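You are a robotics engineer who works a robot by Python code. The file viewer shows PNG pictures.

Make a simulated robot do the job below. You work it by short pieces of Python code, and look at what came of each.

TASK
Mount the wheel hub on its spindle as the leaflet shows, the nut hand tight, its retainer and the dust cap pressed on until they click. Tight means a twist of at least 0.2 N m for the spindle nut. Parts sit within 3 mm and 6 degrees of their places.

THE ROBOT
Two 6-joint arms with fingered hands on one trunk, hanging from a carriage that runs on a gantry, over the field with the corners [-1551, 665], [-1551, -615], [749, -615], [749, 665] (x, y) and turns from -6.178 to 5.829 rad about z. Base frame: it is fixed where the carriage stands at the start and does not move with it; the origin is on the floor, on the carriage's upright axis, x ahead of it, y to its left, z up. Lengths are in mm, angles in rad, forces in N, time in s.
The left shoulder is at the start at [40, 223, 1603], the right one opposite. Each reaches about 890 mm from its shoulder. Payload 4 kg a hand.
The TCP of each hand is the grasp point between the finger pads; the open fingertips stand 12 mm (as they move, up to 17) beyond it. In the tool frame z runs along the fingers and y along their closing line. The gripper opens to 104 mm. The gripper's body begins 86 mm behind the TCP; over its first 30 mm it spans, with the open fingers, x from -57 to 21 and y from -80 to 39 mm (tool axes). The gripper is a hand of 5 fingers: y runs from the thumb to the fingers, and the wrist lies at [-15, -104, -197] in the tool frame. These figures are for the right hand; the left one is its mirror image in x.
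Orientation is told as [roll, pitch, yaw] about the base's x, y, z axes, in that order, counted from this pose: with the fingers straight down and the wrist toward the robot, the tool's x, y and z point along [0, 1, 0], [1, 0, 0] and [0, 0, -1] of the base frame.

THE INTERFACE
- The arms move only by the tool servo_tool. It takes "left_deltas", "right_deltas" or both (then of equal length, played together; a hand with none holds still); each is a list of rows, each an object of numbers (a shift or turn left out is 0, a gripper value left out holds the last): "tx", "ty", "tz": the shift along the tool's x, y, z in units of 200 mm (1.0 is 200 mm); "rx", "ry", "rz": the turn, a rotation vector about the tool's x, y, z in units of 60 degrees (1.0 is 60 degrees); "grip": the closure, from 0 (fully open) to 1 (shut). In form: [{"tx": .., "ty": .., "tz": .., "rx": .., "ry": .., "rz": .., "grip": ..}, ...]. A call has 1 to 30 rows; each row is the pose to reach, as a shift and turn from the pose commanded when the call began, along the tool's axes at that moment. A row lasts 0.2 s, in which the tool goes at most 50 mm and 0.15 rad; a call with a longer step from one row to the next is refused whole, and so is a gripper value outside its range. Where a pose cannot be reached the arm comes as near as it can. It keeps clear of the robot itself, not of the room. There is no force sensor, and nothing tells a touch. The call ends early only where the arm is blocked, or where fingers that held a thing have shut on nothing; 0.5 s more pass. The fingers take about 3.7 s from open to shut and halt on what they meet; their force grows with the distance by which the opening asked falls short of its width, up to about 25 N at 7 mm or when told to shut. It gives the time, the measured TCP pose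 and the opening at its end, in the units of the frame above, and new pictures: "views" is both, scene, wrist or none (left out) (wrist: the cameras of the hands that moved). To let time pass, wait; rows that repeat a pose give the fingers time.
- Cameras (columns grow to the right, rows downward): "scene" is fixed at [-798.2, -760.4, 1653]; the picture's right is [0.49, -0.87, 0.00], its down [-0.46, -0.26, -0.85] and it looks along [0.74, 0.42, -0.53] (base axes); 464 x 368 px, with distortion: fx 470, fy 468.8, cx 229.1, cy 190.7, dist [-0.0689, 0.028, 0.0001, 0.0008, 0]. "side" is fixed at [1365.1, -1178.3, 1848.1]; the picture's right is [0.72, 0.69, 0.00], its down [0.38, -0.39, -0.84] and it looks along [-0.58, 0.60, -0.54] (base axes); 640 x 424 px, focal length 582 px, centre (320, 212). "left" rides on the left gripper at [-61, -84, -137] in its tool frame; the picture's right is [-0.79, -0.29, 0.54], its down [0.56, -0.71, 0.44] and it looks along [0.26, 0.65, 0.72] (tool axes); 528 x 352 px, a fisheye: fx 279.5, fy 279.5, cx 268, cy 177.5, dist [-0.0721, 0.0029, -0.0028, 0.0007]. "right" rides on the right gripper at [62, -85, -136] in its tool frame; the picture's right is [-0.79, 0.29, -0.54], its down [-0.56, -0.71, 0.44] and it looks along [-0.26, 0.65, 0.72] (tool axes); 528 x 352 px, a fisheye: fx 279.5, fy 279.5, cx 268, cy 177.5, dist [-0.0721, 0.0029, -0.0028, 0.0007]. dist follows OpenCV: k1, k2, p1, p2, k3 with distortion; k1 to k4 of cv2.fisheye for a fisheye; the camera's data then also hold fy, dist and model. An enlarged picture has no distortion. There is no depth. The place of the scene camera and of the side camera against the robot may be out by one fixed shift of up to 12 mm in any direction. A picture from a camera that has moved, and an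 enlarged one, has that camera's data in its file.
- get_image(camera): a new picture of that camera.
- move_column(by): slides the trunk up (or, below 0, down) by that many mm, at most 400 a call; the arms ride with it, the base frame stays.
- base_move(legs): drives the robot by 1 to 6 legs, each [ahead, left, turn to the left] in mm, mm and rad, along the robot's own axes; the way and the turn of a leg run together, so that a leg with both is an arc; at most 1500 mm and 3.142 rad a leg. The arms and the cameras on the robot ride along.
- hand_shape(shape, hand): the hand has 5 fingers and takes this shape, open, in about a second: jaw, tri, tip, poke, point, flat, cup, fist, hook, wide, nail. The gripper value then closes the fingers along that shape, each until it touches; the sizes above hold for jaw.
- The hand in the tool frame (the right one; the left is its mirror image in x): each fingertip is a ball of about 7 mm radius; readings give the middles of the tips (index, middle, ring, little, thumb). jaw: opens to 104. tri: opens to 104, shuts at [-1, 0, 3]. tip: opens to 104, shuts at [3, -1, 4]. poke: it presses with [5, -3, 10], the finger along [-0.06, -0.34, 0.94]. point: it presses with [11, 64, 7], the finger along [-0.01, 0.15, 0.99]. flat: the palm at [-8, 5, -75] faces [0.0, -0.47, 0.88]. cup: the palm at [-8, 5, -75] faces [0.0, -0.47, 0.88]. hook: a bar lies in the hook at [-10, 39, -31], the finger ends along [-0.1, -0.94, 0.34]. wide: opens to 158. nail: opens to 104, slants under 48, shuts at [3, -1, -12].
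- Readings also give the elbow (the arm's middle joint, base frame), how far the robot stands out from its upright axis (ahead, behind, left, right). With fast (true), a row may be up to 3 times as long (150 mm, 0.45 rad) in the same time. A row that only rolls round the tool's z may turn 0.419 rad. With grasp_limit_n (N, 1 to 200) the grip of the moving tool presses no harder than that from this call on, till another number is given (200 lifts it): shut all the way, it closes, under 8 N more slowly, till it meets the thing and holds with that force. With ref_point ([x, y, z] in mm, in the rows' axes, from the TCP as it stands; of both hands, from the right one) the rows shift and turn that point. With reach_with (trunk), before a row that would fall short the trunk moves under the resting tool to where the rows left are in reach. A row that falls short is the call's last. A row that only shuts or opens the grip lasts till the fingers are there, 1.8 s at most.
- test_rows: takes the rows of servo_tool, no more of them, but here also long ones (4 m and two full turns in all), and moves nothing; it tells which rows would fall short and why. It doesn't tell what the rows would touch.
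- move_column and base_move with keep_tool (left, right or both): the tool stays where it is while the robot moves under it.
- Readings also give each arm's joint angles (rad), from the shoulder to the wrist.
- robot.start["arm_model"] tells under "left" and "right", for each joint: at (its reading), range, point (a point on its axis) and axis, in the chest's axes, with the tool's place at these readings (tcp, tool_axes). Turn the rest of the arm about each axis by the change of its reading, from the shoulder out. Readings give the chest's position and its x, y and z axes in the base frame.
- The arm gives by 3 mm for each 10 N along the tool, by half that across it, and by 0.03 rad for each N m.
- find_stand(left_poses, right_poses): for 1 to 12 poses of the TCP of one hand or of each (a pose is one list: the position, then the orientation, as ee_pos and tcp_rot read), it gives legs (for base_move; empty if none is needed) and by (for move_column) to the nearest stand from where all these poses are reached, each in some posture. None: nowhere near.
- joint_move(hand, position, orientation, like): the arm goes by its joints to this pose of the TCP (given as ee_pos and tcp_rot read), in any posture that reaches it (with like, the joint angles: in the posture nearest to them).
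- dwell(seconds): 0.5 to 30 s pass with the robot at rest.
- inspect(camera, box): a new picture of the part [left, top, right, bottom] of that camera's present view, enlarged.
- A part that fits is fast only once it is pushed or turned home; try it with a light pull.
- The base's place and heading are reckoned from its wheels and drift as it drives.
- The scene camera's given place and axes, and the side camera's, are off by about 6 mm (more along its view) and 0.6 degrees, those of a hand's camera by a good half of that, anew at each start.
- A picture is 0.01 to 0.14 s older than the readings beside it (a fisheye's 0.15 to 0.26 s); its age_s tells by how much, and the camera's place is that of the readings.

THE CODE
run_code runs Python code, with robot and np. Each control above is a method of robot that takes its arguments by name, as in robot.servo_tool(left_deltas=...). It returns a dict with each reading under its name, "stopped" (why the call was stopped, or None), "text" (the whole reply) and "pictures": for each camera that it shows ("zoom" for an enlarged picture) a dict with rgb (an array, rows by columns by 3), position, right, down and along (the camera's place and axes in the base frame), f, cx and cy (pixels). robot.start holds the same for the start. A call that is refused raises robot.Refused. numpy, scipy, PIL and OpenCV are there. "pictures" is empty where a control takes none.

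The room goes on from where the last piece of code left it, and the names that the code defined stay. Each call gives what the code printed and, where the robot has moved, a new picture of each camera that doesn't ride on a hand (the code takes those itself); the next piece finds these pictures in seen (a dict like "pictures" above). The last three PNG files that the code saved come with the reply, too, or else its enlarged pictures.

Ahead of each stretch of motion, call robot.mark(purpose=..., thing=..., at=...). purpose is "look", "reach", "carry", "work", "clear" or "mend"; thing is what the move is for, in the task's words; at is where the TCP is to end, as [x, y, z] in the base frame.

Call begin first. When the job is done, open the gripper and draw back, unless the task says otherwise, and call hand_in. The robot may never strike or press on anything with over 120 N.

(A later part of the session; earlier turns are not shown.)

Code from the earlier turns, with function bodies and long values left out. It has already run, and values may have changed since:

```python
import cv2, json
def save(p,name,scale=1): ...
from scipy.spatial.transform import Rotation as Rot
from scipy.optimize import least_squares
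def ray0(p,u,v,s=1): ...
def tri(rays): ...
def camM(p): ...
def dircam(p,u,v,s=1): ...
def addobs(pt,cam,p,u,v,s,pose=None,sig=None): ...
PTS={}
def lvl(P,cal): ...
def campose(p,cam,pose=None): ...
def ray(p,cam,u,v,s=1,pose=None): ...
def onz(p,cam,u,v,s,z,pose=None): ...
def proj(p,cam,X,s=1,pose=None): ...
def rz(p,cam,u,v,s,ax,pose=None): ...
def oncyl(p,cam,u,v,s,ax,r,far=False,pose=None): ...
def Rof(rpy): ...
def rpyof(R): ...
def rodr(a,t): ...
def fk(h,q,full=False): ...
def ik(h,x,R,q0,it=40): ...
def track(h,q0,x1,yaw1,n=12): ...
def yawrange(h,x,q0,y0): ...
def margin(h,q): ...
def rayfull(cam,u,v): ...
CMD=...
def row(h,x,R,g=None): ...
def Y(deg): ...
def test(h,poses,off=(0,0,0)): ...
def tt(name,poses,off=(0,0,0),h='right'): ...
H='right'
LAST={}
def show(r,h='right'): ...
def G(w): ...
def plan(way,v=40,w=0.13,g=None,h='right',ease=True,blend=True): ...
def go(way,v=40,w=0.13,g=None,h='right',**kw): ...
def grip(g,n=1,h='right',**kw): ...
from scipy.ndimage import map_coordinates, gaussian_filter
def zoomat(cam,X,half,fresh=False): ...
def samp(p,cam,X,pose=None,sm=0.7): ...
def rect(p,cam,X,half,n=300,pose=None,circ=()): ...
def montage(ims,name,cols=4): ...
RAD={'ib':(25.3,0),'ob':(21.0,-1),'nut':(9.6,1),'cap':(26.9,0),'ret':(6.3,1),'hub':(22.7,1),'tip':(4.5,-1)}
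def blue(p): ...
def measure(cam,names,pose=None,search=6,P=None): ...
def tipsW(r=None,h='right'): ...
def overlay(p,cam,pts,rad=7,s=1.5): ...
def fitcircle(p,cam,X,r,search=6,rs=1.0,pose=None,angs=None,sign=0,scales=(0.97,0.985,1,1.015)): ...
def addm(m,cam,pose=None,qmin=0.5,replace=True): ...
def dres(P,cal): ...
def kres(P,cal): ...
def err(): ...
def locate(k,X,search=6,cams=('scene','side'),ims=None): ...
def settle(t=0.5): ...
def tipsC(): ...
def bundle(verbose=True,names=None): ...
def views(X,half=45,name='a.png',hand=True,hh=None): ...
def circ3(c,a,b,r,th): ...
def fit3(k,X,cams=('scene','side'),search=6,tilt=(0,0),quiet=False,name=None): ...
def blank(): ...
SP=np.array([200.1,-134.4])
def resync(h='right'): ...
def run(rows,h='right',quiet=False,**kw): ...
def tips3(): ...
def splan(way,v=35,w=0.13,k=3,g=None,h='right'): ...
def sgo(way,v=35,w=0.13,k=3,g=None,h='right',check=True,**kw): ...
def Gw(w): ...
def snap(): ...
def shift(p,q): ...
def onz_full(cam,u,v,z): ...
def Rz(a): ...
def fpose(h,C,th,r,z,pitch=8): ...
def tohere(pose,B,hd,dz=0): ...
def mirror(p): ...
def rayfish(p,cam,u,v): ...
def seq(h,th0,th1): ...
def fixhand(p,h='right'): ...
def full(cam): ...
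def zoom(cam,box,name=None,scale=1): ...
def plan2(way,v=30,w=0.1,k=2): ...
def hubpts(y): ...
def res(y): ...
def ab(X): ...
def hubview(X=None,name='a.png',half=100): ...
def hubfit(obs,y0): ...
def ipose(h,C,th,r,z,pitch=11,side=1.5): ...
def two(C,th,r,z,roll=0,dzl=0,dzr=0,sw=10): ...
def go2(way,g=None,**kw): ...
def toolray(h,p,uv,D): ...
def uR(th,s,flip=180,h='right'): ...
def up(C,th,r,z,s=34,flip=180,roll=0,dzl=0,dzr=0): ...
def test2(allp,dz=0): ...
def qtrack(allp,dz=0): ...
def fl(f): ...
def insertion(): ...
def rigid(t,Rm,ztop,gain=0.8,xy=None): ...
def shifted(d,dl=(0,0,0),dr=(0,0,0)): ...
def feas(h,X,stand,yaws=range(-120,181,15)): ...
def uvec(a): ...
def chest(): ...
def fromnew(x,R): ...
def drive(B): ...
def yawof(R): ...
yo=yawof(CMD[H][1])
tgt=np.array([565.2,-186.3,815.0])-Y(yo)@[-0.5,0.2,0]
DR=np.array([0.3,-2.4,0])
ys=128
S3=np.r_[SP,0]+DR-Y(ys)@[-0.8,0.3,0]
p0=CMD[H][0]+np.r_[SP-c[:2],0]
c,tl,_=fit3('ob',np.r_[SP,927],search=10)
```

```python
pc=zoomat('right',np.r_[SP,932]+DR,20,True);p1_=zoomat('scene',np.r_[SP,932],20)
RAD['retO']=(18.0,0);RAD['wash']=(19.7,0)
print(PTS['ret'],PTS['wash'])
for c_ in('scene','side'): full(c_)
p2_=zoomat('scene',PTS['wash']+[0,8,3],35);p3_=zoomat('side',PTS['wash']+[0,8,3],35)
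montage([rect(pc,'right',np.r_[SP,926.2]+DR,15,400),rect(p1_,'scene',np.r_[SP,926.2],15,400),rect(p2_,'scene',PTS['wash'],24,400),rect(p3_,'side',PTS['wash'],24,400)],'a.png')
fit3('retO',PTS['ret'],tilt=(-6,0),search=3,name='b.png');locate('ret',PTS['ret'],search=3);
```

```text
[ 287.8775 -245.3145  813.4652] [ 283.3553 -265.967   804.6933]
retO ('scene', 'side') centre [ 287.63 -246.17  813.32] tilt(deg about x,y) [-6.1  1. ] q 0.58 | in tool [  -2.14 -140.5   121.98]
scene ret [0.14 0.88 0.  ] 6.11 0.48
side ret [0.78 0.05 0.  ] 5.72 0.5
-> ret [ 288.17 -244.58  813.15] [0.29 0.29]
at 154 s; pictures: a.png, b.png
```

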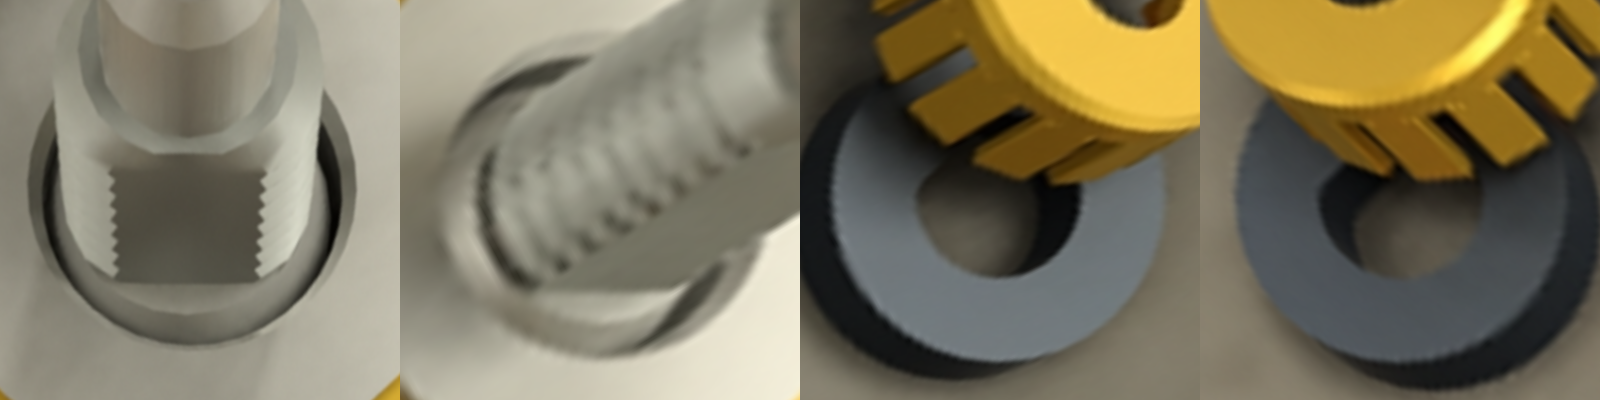

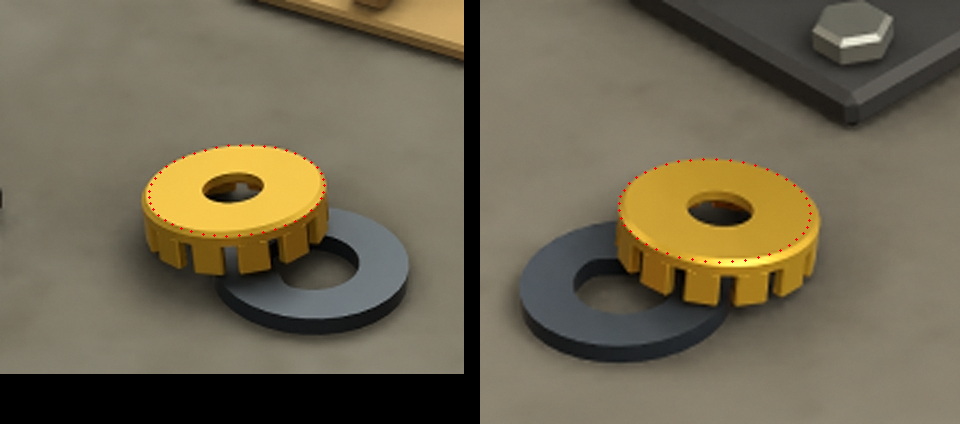

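```python
ret=np.array([287.9,-245.6,813.3]);yr=148
tgt=np.r_[ret[:2],812.2]+DR-Y(yr)@[-0.8,0.3,0]
robot.mark(purpose='reach',thing='nut retainer lying on the washer',at=tgt.tolist())
p_=CMD[H][0]
r=sgo([([*p_[:2],978],Y(ys),22),([*tgt[:2],955],Y(yr),36),([*tgt[:2],832],Y(yr),30)],k=2,g=G(50));settle()
m1,i1=measure('right',['ret'],P={'ret':ret+DR},search=4)
print(CMD[H][1].T@(onz(m1['ret'][0],'right',*m1['ret'][1],1,ret[2])-CMD[H][0]))
views(ret+[0,0,10],50);save(rect(zoomat('right',ret+[0,-12,-5],35),'right',PTS['wash']+DR,26,450),'b.png')
```

```text
t 156.6 stopped None | pos [ 288.  -246.5  829.2] rpy(deg) [ -0.3   0.  148.1] w 50.5 | err [-0.   2.3 -2.8] [ 0.24 -0.15  0.05] | q [-0.27  0.3   0.    1.62  0.97 -1.29 -1.58] chest [-70.1, -384.1, 1487.7]
t 157.1 stopped None | pos [ 288.1 -246.5  829.2] rpy(deg) [ -0.2   0.  148.1] w 50.5 | err [ 0.1  2.3 -2.8] [ 0.15 -0.09  0.05] | q [-0.27  0.3   0.    1.62  0.97 -1.29 -1.58] chest [-70.2, -384.1, 1487.7]
right ret [-0.85  1.41  0.  ] 5.87 0.58
[-1.5465  1.7642 18.7   ]
at 157 s; pictures: scene, side, a.png, b.png
```

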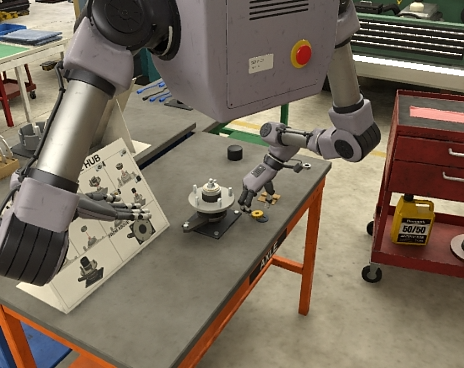

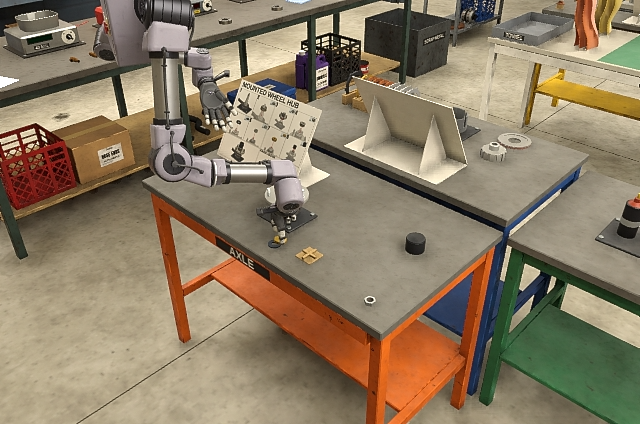

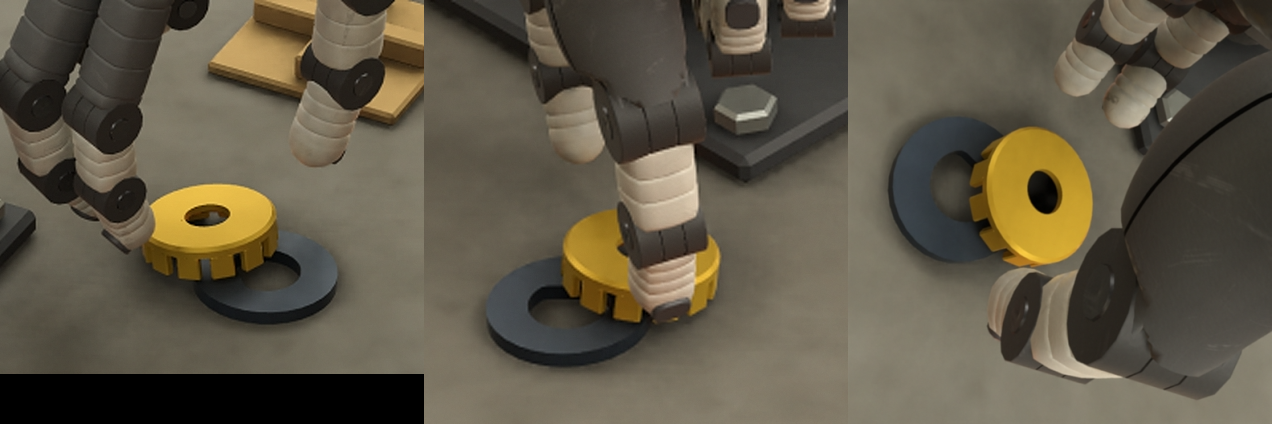

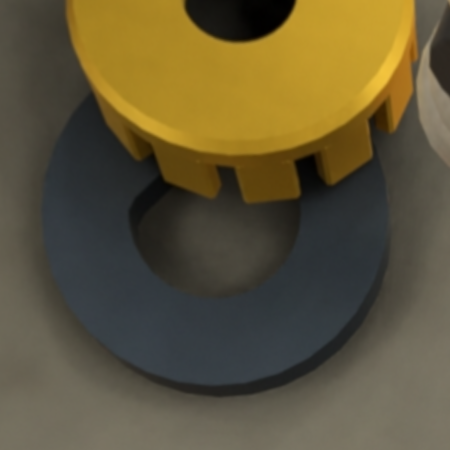

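```python
tgt=CMD[H][0]+Y(yr)@[0,0.7,0];tgt[2]=813.4
r=sgo([(tgt,Y(yr),8)],k=1.2)
r=grip(G(28),n=2,grasp_limit_n=6);print(tips3())
robot.mark(purpose='carry',thing='nut retainer, off the washer',at=[350,-142,812])
r=go([(tgt+[0,0,14],Y(yr))],v=5);print(tips3())
views(ret+[0,0,10],45);
```

```text
t 158.2 stopped None | pos [ 286.7 -247.4  812.1] rpy(deg) [ -0.2   0.  148.1] w 50.5 | err [-0.7  1.1 -1.3] [ 0.15 -0.09  0.05] | q [-0.24  0.28  0.    1.53  0.96 -1.26 -1.64] chest [-70.2, -384.1, 1487.8]
t 159.7 stopped None | pos [ 286.6 -247.5  812. ] rpy(deg) [ -0.2   0.  148.1] w 33.3 | err [-0.8  1.  -1.4] [ 0.15 -0.09  0.05] | q [-0.24  0.28  0.    1.53  0.96 -1.26 -1.64] chest [-70.2, -384.1, 1487.7]
[[8.5, 21.9, 4.5], [-9.5, 21.9, 4.1], [0.4, -24.7, 2.8]]
t 161.0 stopped None | pos [ 286.1 -246.6  826.7] rpy(deg) [ -0.2   0.  147.9] w 32.5 | err [-1.3  1.9 -0.7] [ 0.15 -0.09 -0.06] | q [-0.27  0.3   0.    1.6   0.96 -1.28 -1.6 ] chest [-70.2, -384.1, 1487.7]
[[8.5, 21.9, 4.5], [-9.5, 21.9, 4.1], [0.4, -24.7, 2.8]]
at 161 s; pictures: scene, side, a.png
```

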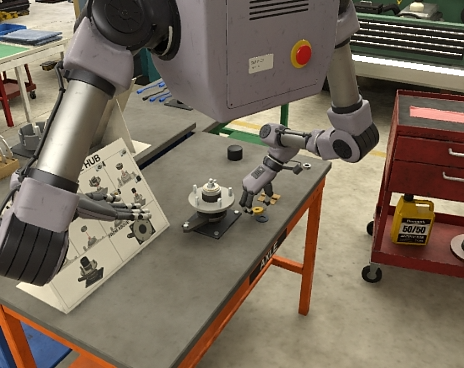

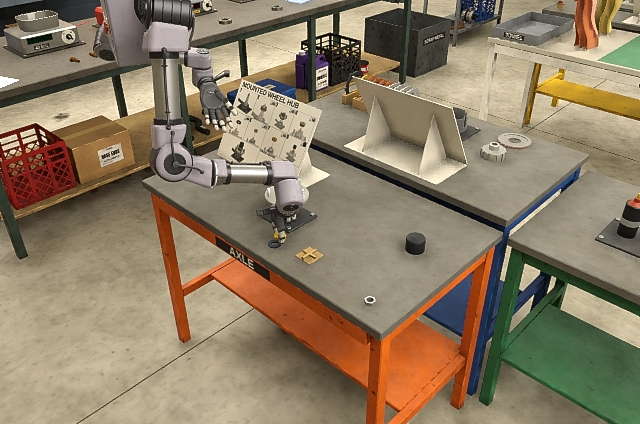

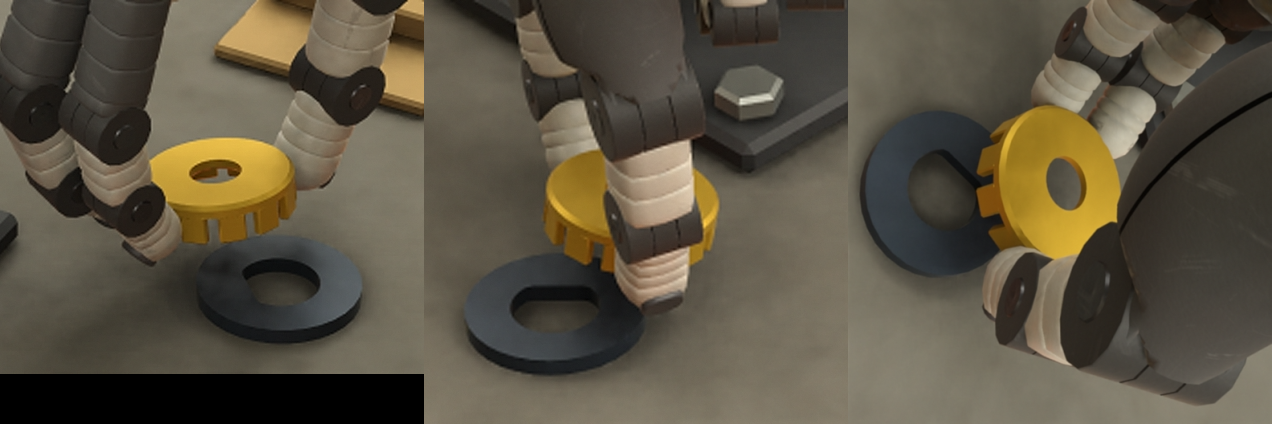

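```python
RP_=np.array([350,-142,813.4])
r=sgo([([325,-215,838],Y(125),25),([*RP_[:2],832],Y(90),25),(RP_,Y(90),8)],k=1.5,w=0.14)
robot.mark(purpose='clear',thing='nut retainer',at=[*RP_[:2],840])
r=grip(G(48))
def dfit(p,cam,X,r=9.6,dflat=7.4,a0=None,sign=0,search=3,span=180):
    """D-hole on the level plane: centre and direction of the flat"""
    X=np.array(X,float);th=np.radians(np.arange(0,360,3))
    def rad(th,a,r,d): return np.minimum(r,d/np.maximum(np.cos(th-a),1e-3))
    U=np.stack([np.cos(th),np.sin(th),0*th],1);best=(-1,)
    gx=np.arange(-search,search+.01,0.5);C=X+np.array([[a,b,0] for a in gx for b in gx])
    for a in np.radians(np.arange(-span,span,8)+(a0 or 0)):
        R_=rad(th,a,r,dflat)[:,None];d_=samp(p,cam,C[:,None,:]+(R_+0.4)*U)-samp(p,cam,C[:,None,:]+(R_-0.4)*U);sc=np.sqrt(np.linalg.norm(d_,axis=-1)).mean(1)
        if sc.max()>best[0]: best=(sc.max(),a,C[sc.argmax()])
    y=np.r_[best[2][:2],best[1],r,dflat]
    for w in(0.9,0.5):
        ds=np.arange(-w,w+.001,0.03);Q=np.r_[y[:2],X[2]]+(rad(th,*y[2:])[:,None]+ds)[...,None]*U[:,None,:]
        m=np.linalg.norm(gaussian_filter(samp(p,cam,Q),(0,2.5,0),order=(0,1,0),mode='nearest'),axis=-1);k=m.argmax(1);ok=(k>0)&(k<len(ds)-1);E=Q[np.arange(len(th)),k][ok]
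        f=lambda y:np.maximum(np.hypot(E[:,0]-y[0],E[:,1]-y[1])-y[3],(E[:,0]-y[0])*np.cos(y[2])+(E[:,1]-y[1])*np.sin(y[2])-y[4])
        s=least_squares(f,y,loss='cauchy',f_scale=0.08);y=s.x
    print(cam,'D centre',y[:2].round(2),'flat dir',np.degrees(y[2]).round(1),'r',y[3].round(2),'d',y[4].round(2),'q',round((np.abs(s.fun)<0.15).sum()/len(th),2));return y
W0=np.array([283.3,-265.5,804.3]);rays=[];ims=[]
for c_ in('scene','side'):
    p=zoomat(c_,W0,28);y=dfit(p,c_,W0);o,_=campose(p,c_);d=np.r_[y[:2],W0[2]]-o;rays.append((o,d/np.linalg.norm(d)));ims.append(rect(p,c_,W0,24,350))
print(tri(rays));montage(ims,'b.png')
views(RP_,45);
```

```text
t 163.7 stopped None | pos [ 348.2 -140.4  813. ] rpy(deg) [-0.1 -0.1 90. ] w 33.1 | err [-1.8  1.6 -0.4] [ 0.06 -0.06 -0.05] | q [-0.15  0.15  0.    1.44  0.55 -0.72 -0.65] chest [-70.3, -384.1, 1487.7]
t 165.4 stopped None | pos [ 348.4 -140.6  813.1] rpy(deg) [-0.1 -0.1 90. ] w 47.6 | err [-1.6  1.4 -0.3] [ 0.06 -0.06 -0.05] | q [-0.15  0.15  0.    1.44  0.55 -0.72 -0.65] chest [-70.2, -384.1, 1487.7]
scene D centre [ 283.69 -265.22] flat dir 133.7 r 9.91 d 7.6 q 0.93
side D centre [ 283.08 -265.19] flat dir 133.7 r 9.9 d 7.46 q 0.95
(array([ 283.3358, -265.3948,  804.5595]), [0.021136764189629974, 0.021136764189582442])
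at 165 s; pictures: scene, side, b.png, a.png
```

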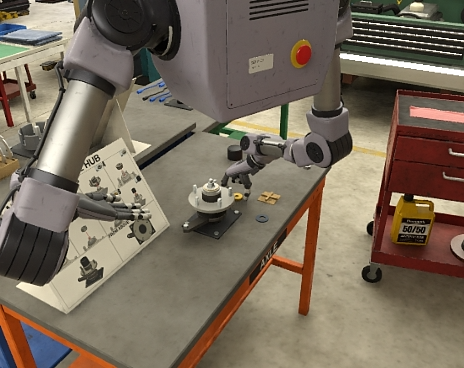

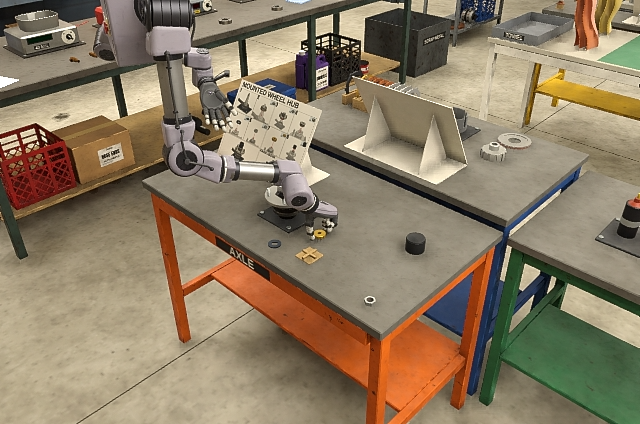

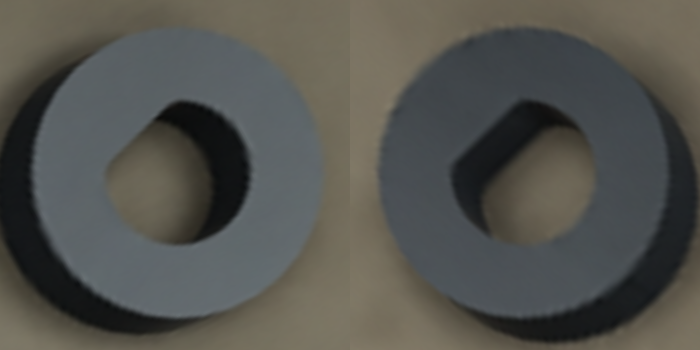

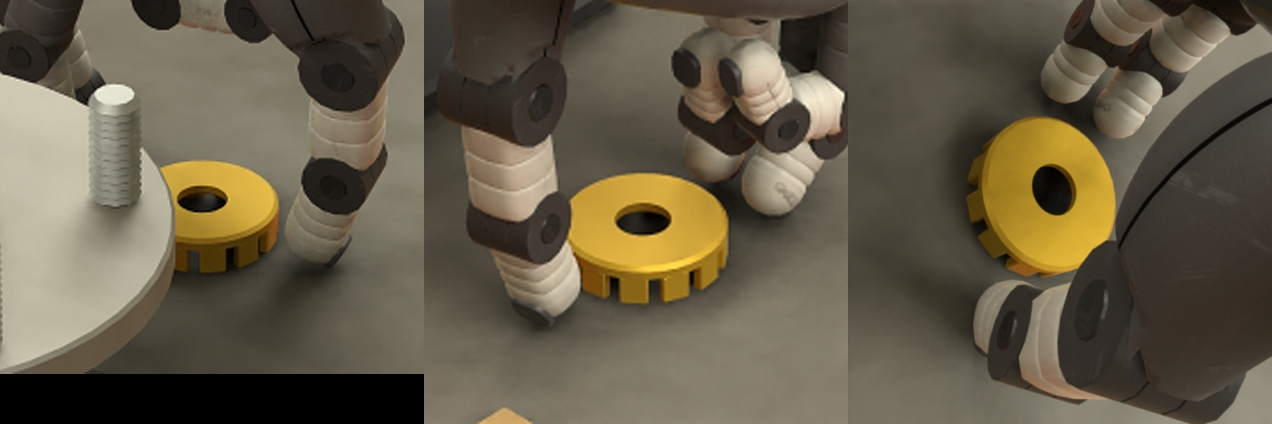

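```python
W0=np.array([283.3,-265.4,804.56])
for z in(835,800):
    print(z,test('right',[([283,-268,z],Y(y)) for y in range(80,-20,-10)]).split('\n')[0][:130])
for z in(972,935):
    print(z,test('right',[([*SP,z],Y(y)) for y in range(150,205,5)]).split('\n')[0][:130])
blank()
```

```text
835 right hand would fall short: row 9, 10 (row 9: the arm would meet the robot's body; short by 0.0 mm and 0.14 rad; another posture 
800 every row is in reach
972 right hand would fall short: row 7, 8, 9, 10, 11 (row 7: joint 5 at its end (1 is at the shoulder); short by 2.0 mm and 0.087 rad;
935 right hand would fall short: row 10, 11 (row 10: joint 5 at its end (1 is at the shoulder); short by 3.0 mm and 0.122 rad; another
at 165 s; pictures: scene, side, z.png
```

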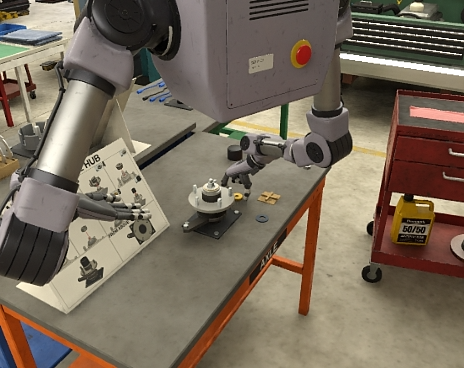

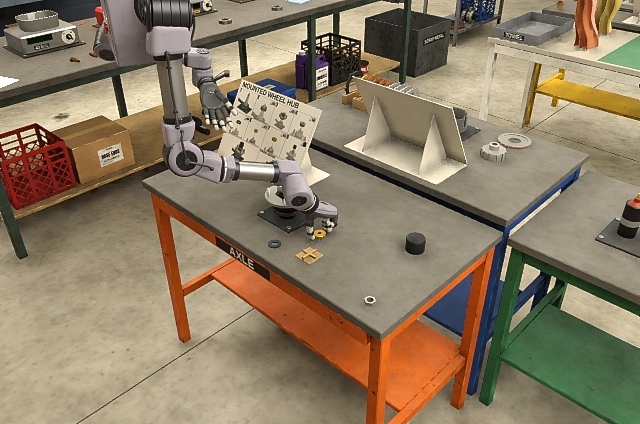

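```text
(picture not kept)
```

```python
yw_=25;DRw=np.array([0.3,-1.8,0])
tgt=np.r_[W0[:2],826]+DRw-Y(yw_)@[3,-0.5,0]
robot.mark(purpose='reach',thing='washer',at=[*tgt[:2],805])
p_=CMD[H][0]
r=sgo([(p_+[0,0,26],Y(86),14),(tgt+[0,0,4],Y(yw_),30),(tgt,Y(yw_),10)],k=1.5,w=0.145)
r=robot.hand_shape(shape='nail',hand='right');print(r['right_fingertips'])
r=grip(G(47));settle();print(LAST['right_fingertips'])
p=zoomat('right',W0+DRw,28,True);y=dfit(p,'right',W0+DRw);print('in tool',CMD[H][1].T@(np.r_[y[:2],W0[2]]-CMD[H][0]),fitcircle(p,'right',W0+DRw,19.8,3))
views(W0+[0,0,12],45);
```

```text
t 168.2 stopped None | pos [ 285.5 -269.   825.3] rpy(deg) [ 0.3 -0.5 25.2] w 47.9 | err [ 0.2  0.7 -0.7] [ 0.45 -0.29  0.15] | q [-0.53 -0.12  0.    1.53 -0.89 -0.62  1.28] chest [-70.2, -384.1, 1487.7]
[[11.1, 54.8, 4.0], [-10.3, -4.2, -41.8], [-26.0, -7.9, -56.3], [-42.4, -8.8, -62.2], [0.0, -58.2, 2.5]]
t 170.9 stopped None | pos [ 283.5 -268.4  825. ] rpy(deg) [ 0.2 -0.3 25.1] w 41.6 | err [-1.8  1.3 -1. ] [ 0.28 -0.19  0.1 ] | q [-0.54 -0.12  0.    1.53 -0.89 -0.62  1.28] chest [-70.2, -384.1, 1487.7]
t 171.4 stopped None | pos [ 283.6 -268.4  825. ] rpy(deg) [ 0.2 -0.3 25.1] w 48.4 | err [-1.7  1.3 -1. ] [ 0.28 -0.19  0.1 ] | q [-0.54 -0.12  0.    1.53 -0.89 -0.62  1.28] chest [-70.2, -384.1, 1487.7]
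[[9.4, 29.6, -11.9], [-10.5, -3.5, -47.4], [-26.3, -7.2, -55.6], [-41.4, -9.9, -61.8], [-0.2, -31.4, -12.4]]
right D centre [ 283.94 -267.56] flat dir 134.3 r 9.89 d 7.58 q 0.98
in tool [ 2.533  -0.3436 21.44  ] (array([ 283.9201, -267.5424,  804.56  ]), np.float64(19.917970217597784), 0.9222222222222223)
at 171 s; pictures: scene, side, a.png
```

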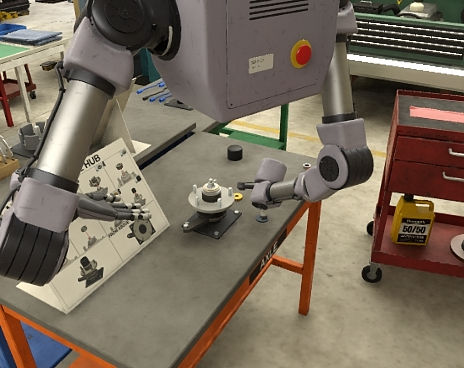

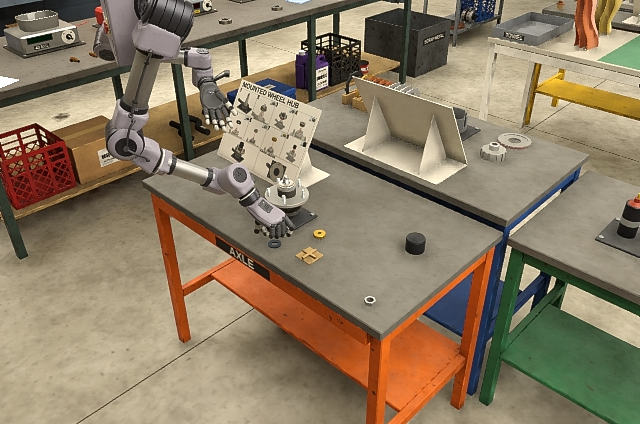

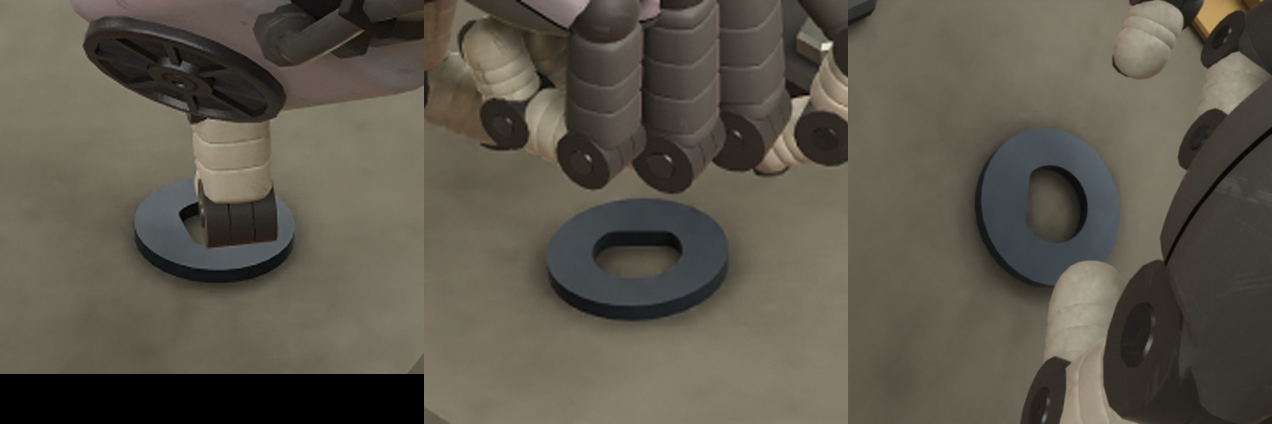

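```python
tgt=CMD[H][0]+Y(yw_)@[2.53-4.4,-0.34+0.9,0];tgt[2]=795.6
r=sgo([(tgt+[0,0,5],Y(yw_),10),(tgt,Y(yw_),3)],k=1.2);print(LAST['right_fingertips'])
pa,pb=views(W0+[0,0,3],36,name='b.png')
r=grip(1.0,grasp_limit_n=5);print(LAST['right_fingertips'])
views(W0+[0,0,3],36);
```

```text
t 172.8 stopped None | pos [ 286.4 -270.   795.2] rpy(deg) [ 0.2 -0.3 25.1] w 48.3 | err [-0.2  1.2 -0.4] [ 0.28 -0.19  0.1 ] | q [-0.49 -0.09  0.    1.38 -0.98 -0.56  1.43] chest [-70.2, -384.1, 1487.8]
[[9.4, 29.6, -11.9], [-10.5, -3.5, -47.4], [-26.3, -7.2, -55.6], [-41.4, -9.9, -61.8], [-0.2, -31.4, -12.4]]
t 174.3 stopped None | pos [ 286.6 -269.8  795.4] rpy(deg) [ 0.2 -0.3 25.1] w 34.6 | err [-0.   1.4 -0.2] [ 0.28 -0.19  0.1 ] | q [-0.49 -0.09  0.    1.38 -0.98 -0.56  1.43] chest [-70.1, -384.1, 1487.8]
[[8.8, 21.8, -11.9], [-10.0, -2.8, -52.1], [-25.5, -6.8, -60.3], [-42.2, -10.1, -66.0], [-0.4, -25.4, -12.6]]
at 174 s; pictures: scene, side, b.png, a.png
```

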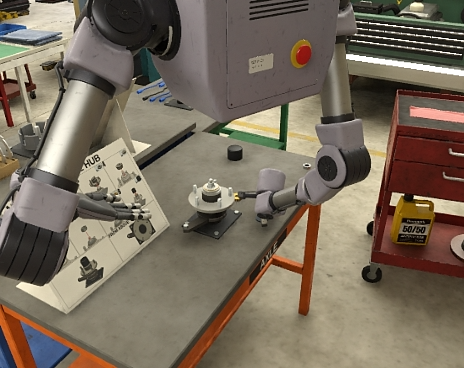

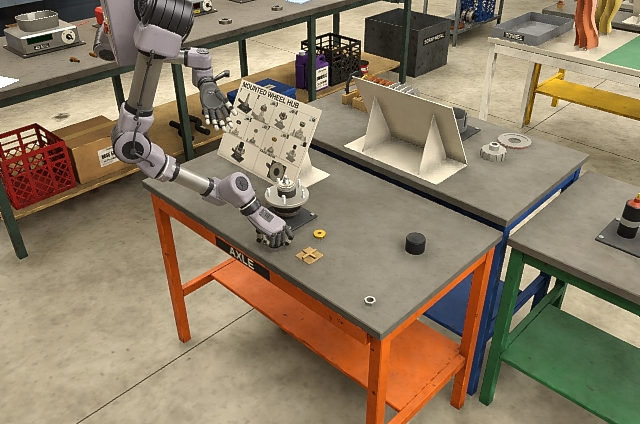

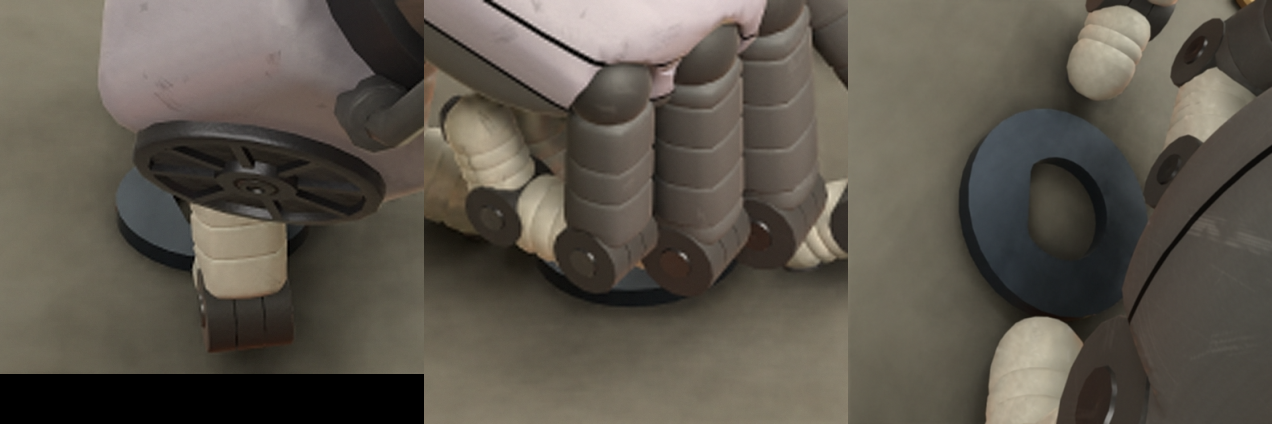

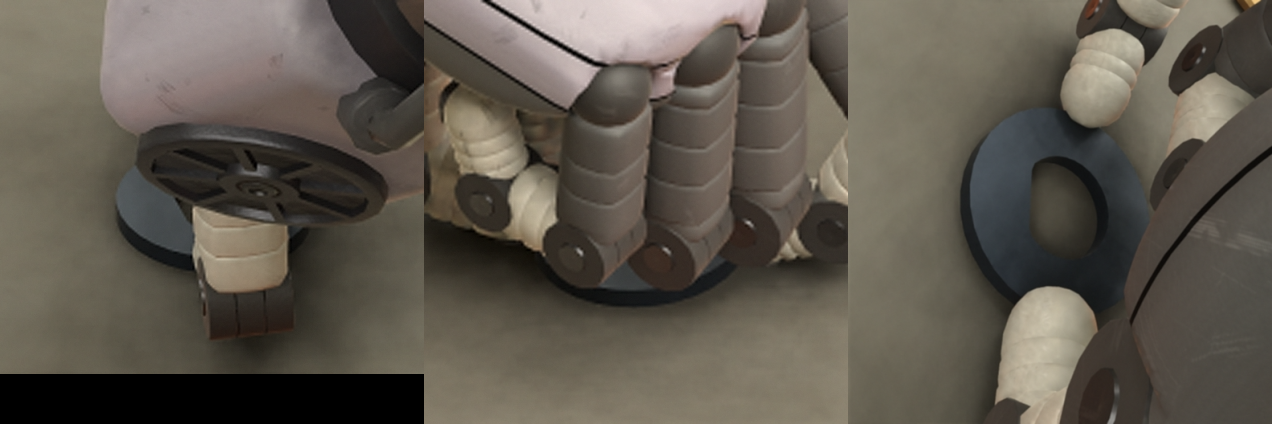

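```python
robot.mark(purpose='carry',thing='washer',at=[*SP,925])
r=run([(tgt+[0,0,z],Y(yw_),None) for z in(3,9,17)]);settle();print(LAST['right_fingertips'])
views(W0+[0,0,15],36);
```

```text
t 175.6 stopped None | pos [ 286.4 -270.   811.6] rpy(deg) [ 0.1 -0.3 25.1] w 33.0 | err [-0.2  1.2 -1. ] [ 0.23 -0.21  0.1 ] | q [-0.52 -0.1   0.    1.47 -0.92 -0.59  1.34] chest [-70.2, -384.0, 1487.7]
t 176.1 stopped None | pos [ 286.4 -269.9  811.5] rpy(deg) [ 0.2 -0.3 25.1] w 33.0 | err [-0.2  1.3 -1.1] [ 0.28 -0.19  0.1 ] | q [-0.52 -0.1   0.    1.47 -0.92 -0.59  1.34] chest [-70.2, -384.1, 1487.7]
[[8.8, 21.8, -11.9], [-10.4, -1.8, -57.7], [-26.9, -5.0, -63.1], [-43.1, -8.5, -69.6], [0.1, -24.9, -13.2]]
at 176 s; pictures: scene, side, a.png
```

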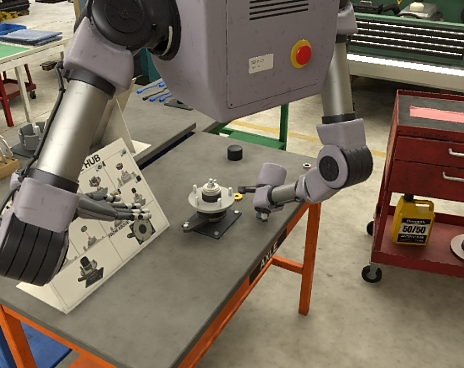

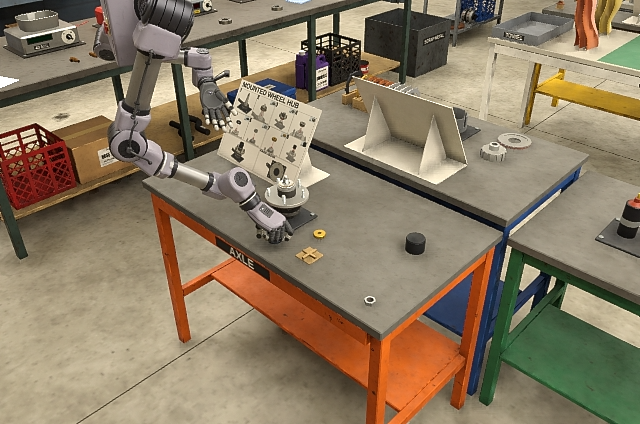

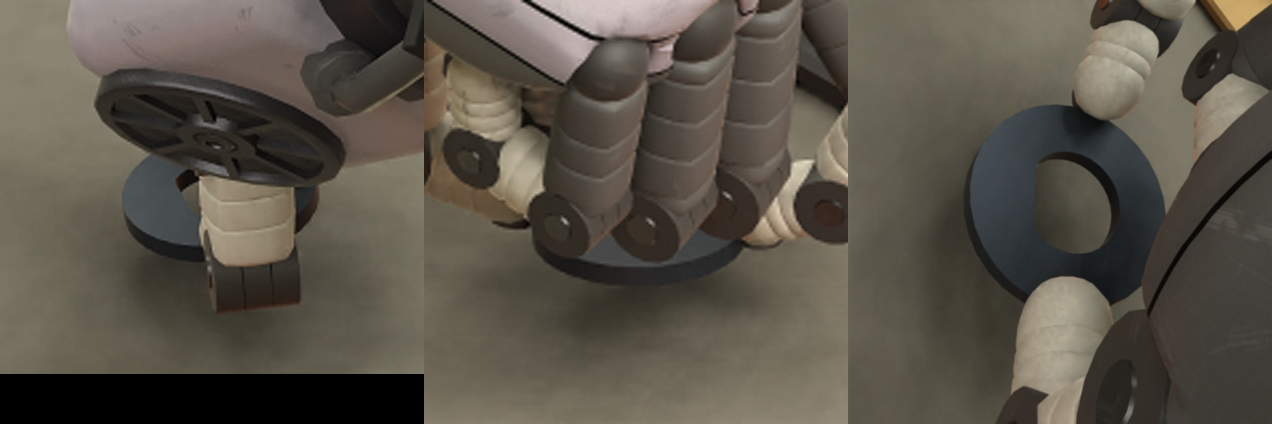

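```python
def washfit(X,a,tilt=(0,0),cams=('right',),off=np.zeros(3),name=None,wide=True):
    """top face of the washer: centre, flat direction a (deg), tilt; off = shift of the hand camera's frame against the fixed ones"""
    ps={}
    for c in cams:
        p=zoomat(c,np.array(X)+(off if c=='right' else 0),30,c=='right')
        if c=='right': p['position']=p['position']-off
        ps[c]=p
    th=np.radians(np.arange(0,360,4));U2=np.stack([np.cos(th),np.sin(th),0*th],1);Rin=np.minimum(9.9,7.52/np.maximum(np.cos(th),1e-3))
    R_=np.r_[Rin,np.full(len(th),19.85)];U2=np.r_[U2,U2]
    def M(y): return Rot.from_rotvec([y[3],y[4],0]).as_matrix()@Rz(np.degrees(y[5]))
    def once(y,ws):
        for w in ws:
            ds=np.arange(-w,w+.001,0.05);Q=y[:3]+((R_[:,None]+ds)[...,None]*U2[:,None,:])@M(y).T;E=[];O=[]
            for c in cams:
                m=np.linalg.norm(gaussian_filter(samp(ps[c],c,Q),(0,2,0),order=(0,1,0),mode='nearest'),axis=-1)*np.exp(-0.5*(ds/w)**2);k=m.argmax(1);ok=(k>0)&(k<len(ds)-1)&(m.max(1)>0.4)
                E.append(Q[np.arange(len(R_)),k][ok]);O.append(np.tile(campose(ps[c],c)[0],(ok.sum(),1)))
            E=np.vstack(E);O=np.vstack(O)
            def res(y):
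                Mm=M(y);o=(O-y[:3])@Mm;d=(E-O)@Mm;q=o-d*(o[:,2]/d[:,2])[:,None];rr=np.hypot(q[:,0],q[:,1])
                return np.where(rr>15,rr-19.85,np.maximum(rr-9.9,q[:,0]-7.52))
            s=least_squares(res,y,loss='cauchy',f_scale=max(0.08,w/8),x_scale=[1,1,1,.03,.03,.05]);y=s.x
        return (np.abs(s.fun)<0.15).sum()/len(R_)/len(cams),y
    y0=np.r_[X,np.radians(tilt),np.radians(a)];rng=np.random.default_rng(0)
    T_=[once(y0,(1.5,0.8,0.5))]+[once(y0+rng.normal(size=6)*[0.8,0.8,1,.08,.08,.04],(2.5,1.5,0.8,0.5)) for _ in range(10 if wide else 3)]
    q,y=max(T_,key=lambda t:t[0]);Mm=M(y)
    print('washer',cams,y[:3].round(2),'tilt',np.degrees(y[3:5]).round(1),'flat',np.degrees(y[5]).round(1),'q',round(q,2),'| tool',(CMD[H][1].T@(y[:3]+off-CMD[H][0])).round(2),'n',(CMD[H][1].T@Mm[:,2]).round(3))
    if name:
        ims=[]
        for c in cams:
            im=np.clip(ps[c]['rgb']*1.4,0,255).astype(np.uint8)
            for uv in proj(ps[c],c,y[:3]+(R_[::2,None]*U2[::2])@Mm.T): cv2.circle(im,(int(uv[0]),int(uv[1])),1,(255,0,0),-1)
            ims.append(im if c!='side' else im[:,80:560])
        montage(ims,name)
    return y[:3],Mm,q
wc,wM,_=washfit([283.9,-267.6,821.5],134,tilt=(-11,-3),name='a.png')
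```

```text
washer ('right',) [ 284.   -267.62  818.81] tilt [-8.3 -4.4] flat 133.6 q 0.89 | tool [ 4.32 -0.88 -6.21] n [ 0.162 -0.009 -0.987]
at 176 s; pictures: a.png
```

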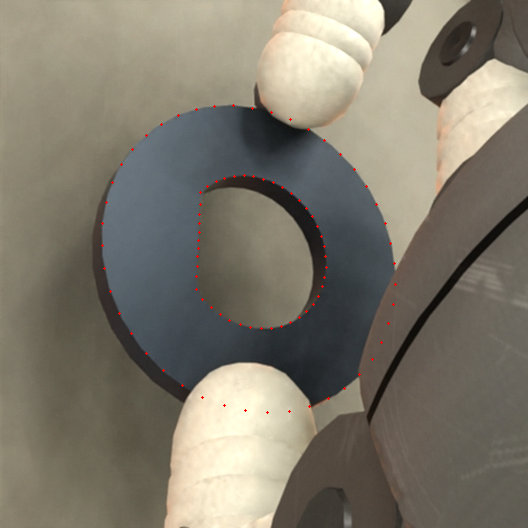

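```python
p_=CMD[H][0];wt=CMD[H][1].T@(wc-p_)
r=sgo([(p_+[12,8,6],Y(70))],k=2,w=0.13);settle();print(LAST['right_fingertips'])
wc,wM,_=washfit(CMD[H][0]+CMD[H][1]@wt,133.6+45,tilt=(Rz(45)@[-8.3,-4.4,0])[:2])
washfit(wc-DRw,133.6+45,tilt=(Rz(45)@[-8.3,-4.4,0])[:2],cams=('scene','side'),off=DRw,name='b.png')
views(wc,30);
```

```text
t 178.7 stopped None | pos [ 299.4 -262.   817.8] rpy(deg) [ 0.1 -0.2 69.8] w 33.0 | err [ 0.8  1.2 -0.8] [ 0.23 -0.02 -0.16] | q [-0.54  0.08  0.    1.67  0.14 -0.48 -0.1 ] chest [-70.2, -384.1, 1487.7]
t 179.2 stopped None | pos [ 299.4 -262.   817.8] rpy(deg) [ 0.1 -0.3 69.9] w 33.0 | err [ 0.8  1.2 -0.8] [ 0.36 -0.01 -0.1 ] | q [-0.54  0.08  0.    1.67  0.14 -0.48 -0.1 ] chest [-70.2, -384.1, 1487.7]
[[8.8, 21.8, -11.9], [-10.4, -1.8, -57.7], [-26.9, -5.0, -63.1], [-43.1, -8.5, -69.6], [0.1, -24.9, -13.2]]
washer ('right',) [ 294.13 -262.63  825.01] tilt [-2.9 -9.2] flat 179.0 q 0.84 | tool [ 4.4  -1.03 -6.41] n [ 0.168 -0.008 -0.986]
washer ('scene', 'side') [ 295.36 -261.08  824.49] tilt [-2.2 -9.3] flat 178.5 q 0.84 | tool [ 2.88 -0.74 -5.89] n [ 0.165 -0.02  -0.986]
at 179 s; pictures: scene, side, b.png, a.png
```

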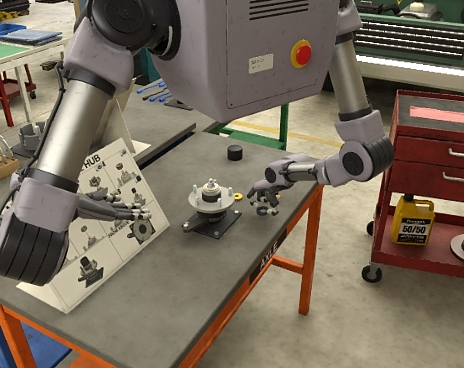

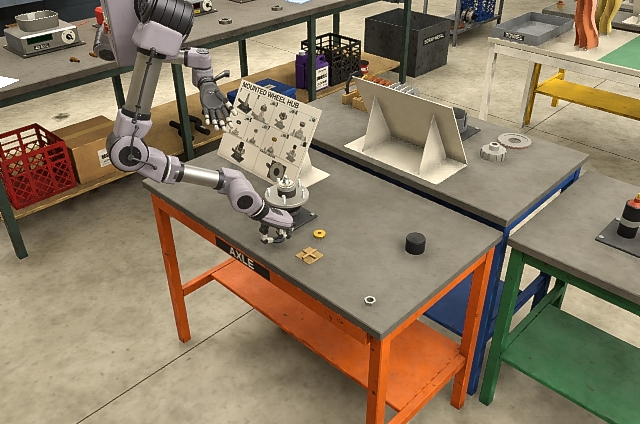

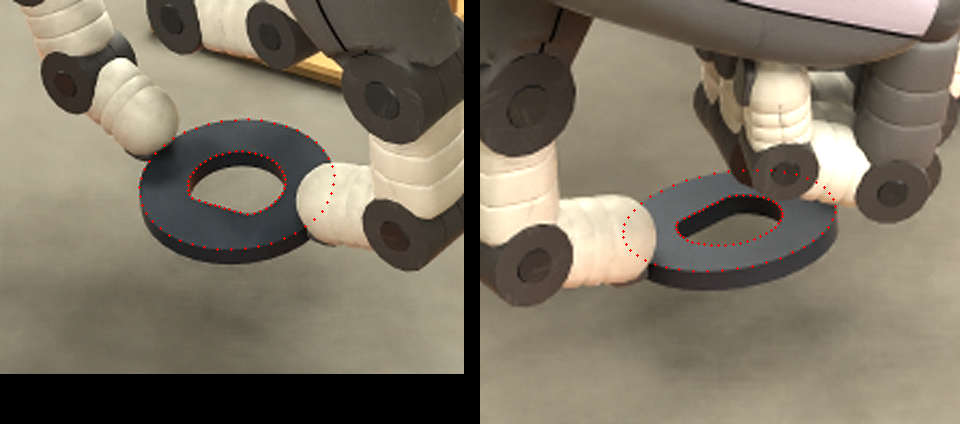

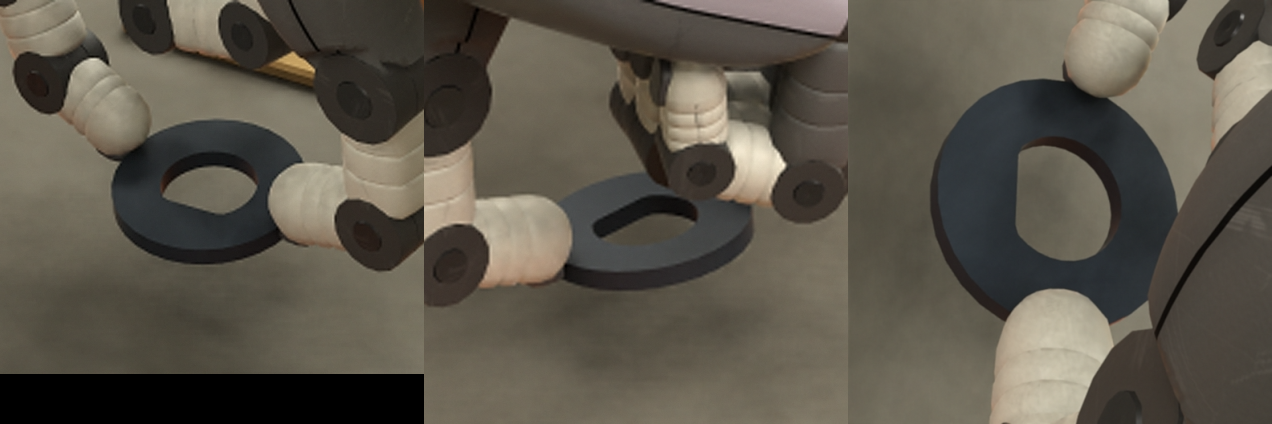

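```python
wt=np.array([4.35,-0.95,-6.5]);WT=CMD[H][1].T@wM
Rw=Rz(-90)@WT.T;print(np.degrees(rpyof(Rw)))
DRs=np.array([-0.5,-2.0,0])
def wpose(z,d=(0,0,0)): return np.r_[SP,z]+DRs+d-Rw@wt
p_=CMD[H][0];Rmid=Rot.from_rotvec(0.6*Rot.from_matrix(Rw@CMD[H][1].T).as_rotvec()).as_matrix()@CMD[H][1]
r=sgo([(np.array([275,-235,955.]),Rmid,24),(wpose(972),Rw,24),(wpose(958),Rw,6)],k=2.5);settle()
wc,wM,_=washfit(np.r_[SP,958],-90,cams=('scene','side'),off=DRs,name='b.png');washfit(np.r_[SP,958],-90,off=DRs,wide=False)
views(np.r_[SP,948],36);
```

```text
[  9.6519   0.4393 161.061 ]
t 183.3 stopped None | pos [ 200.5 -133.4  949.6] rpy(deg) [  9.6   0.2 161.2] w 33.0 | err [ 0.7 -0.3 -1.3] [0.11 0.24 0.11] | q [ 0.02 -0.08  0.    1.76  0.6  -1.93 -1.42] chest [-70.2, -384.1, 1487.7]
t 183.8 stopped None | pos [ 199.  -133.   949.4] rpy(deg) [  9.5   0.2 161.2] w 33.0 | err [-0.8  0.1 -1.5] [0.22 0.21 0.11] | q [ 0.02 -0.08  0.    1.76  0.6  -1.93 -1.41] chest [-70.2, -384.1, 1487.7]
washer ('scene', 'side') [ 200.24 -135.67  956.75] tilt [2.  0.2] flat -90.6 q 0.81 | tool [ 5.28 -1.49 -5.07] n [ 0.199 -0.021 -0.98 ]
washer ('right',) [ 200.13 -134.56  957.79] tilt [ 1.7 -0.4] flat -90.3 q 0.84 | tool [ 4.45 -1.03 -6.27] n [ 0.197 -0.011 -0.98 ]
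at 184 s; pictures: scene, side, b.png, a.png
```

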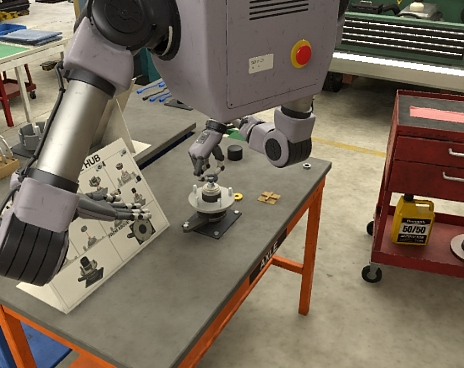

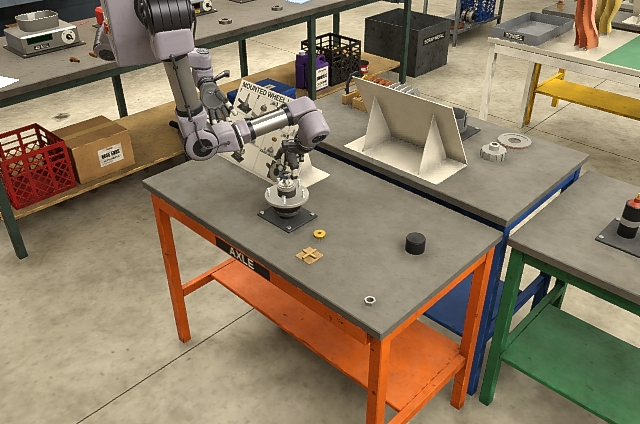

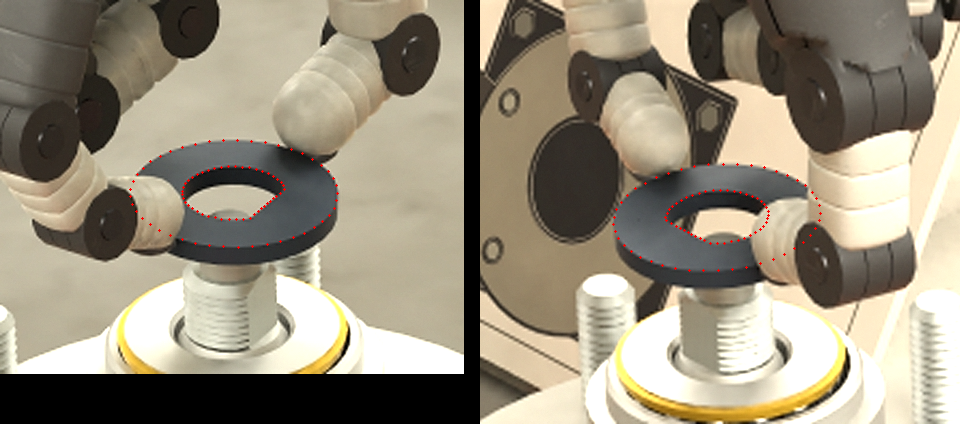

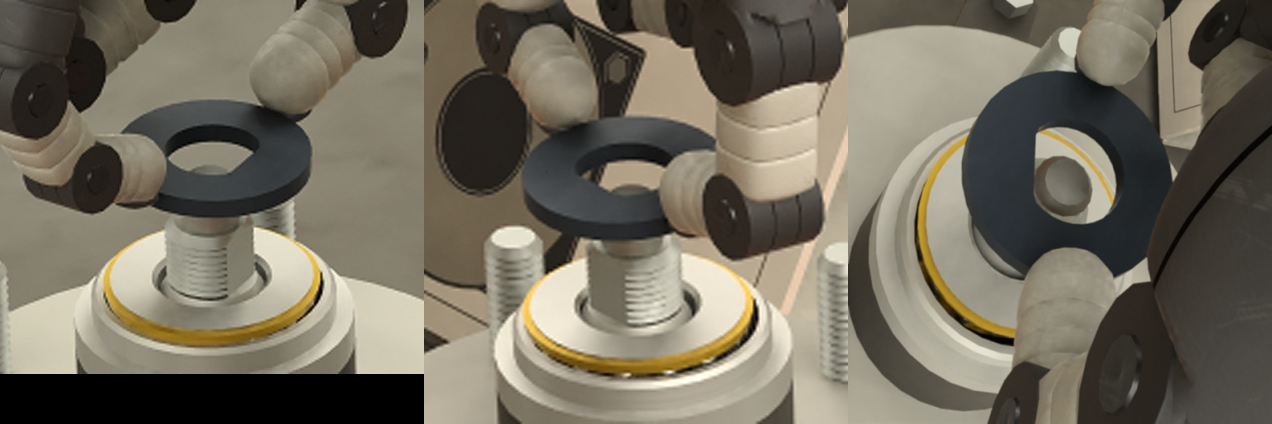

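```python
SP=np.array([200.08,-134.4])
p0=CMD[H][0]+np.r_[SP-(wc-3*wM[:,2])[:2],0];dz0=CMD[H][0][2]-wc[2]
r=sgo([([*p0[:2],955+dz0],Rw,3),([*p0[:2],945.5+dz0],Rw,4)],k=1);settle()
wc,wM,_=washfit(np.r_[SP,945.5],-90,tilt=(2,0),cams=('scene','side'),off=DRs,name='b.png',wide=False)
```

```text
t 185.1 stopped None | pos [ 199.9 -131.5  938.2] rpy(deg) [  9.6   0.2 161.2] w 33.0 | err [ 0.3  0.4 -1.4] [0.11 0.24 0.11] | q [ 0.03 -0.08  0.    1.72  0.59 -1.9  -1.44] chest [-70.2, -384.1, 1487.7]
t 185.6 stopped None | pos [ 199.8 -131.6  938.2] rpy(deg) [  9.5   0.2 161.2] w 33.0 | err [ 0.2  0.3 -1.4] [0.22 0.21 0.11] | q [ 0.03 -0.08  0.    1.72  0.59 -1.9  -1.44] chest [-70.2, -384.1, 1487.7]
washer ('scene', 'side') [ 199.99 -134.24  945.65] tilt [2.1 0.1] flat -89.7 q 0.73 | tool [ 5.09 -1.31 -5.26] n [ 0.2   -0.021 -0.979]
at 186 s; pictures: scene, side, b.png
```

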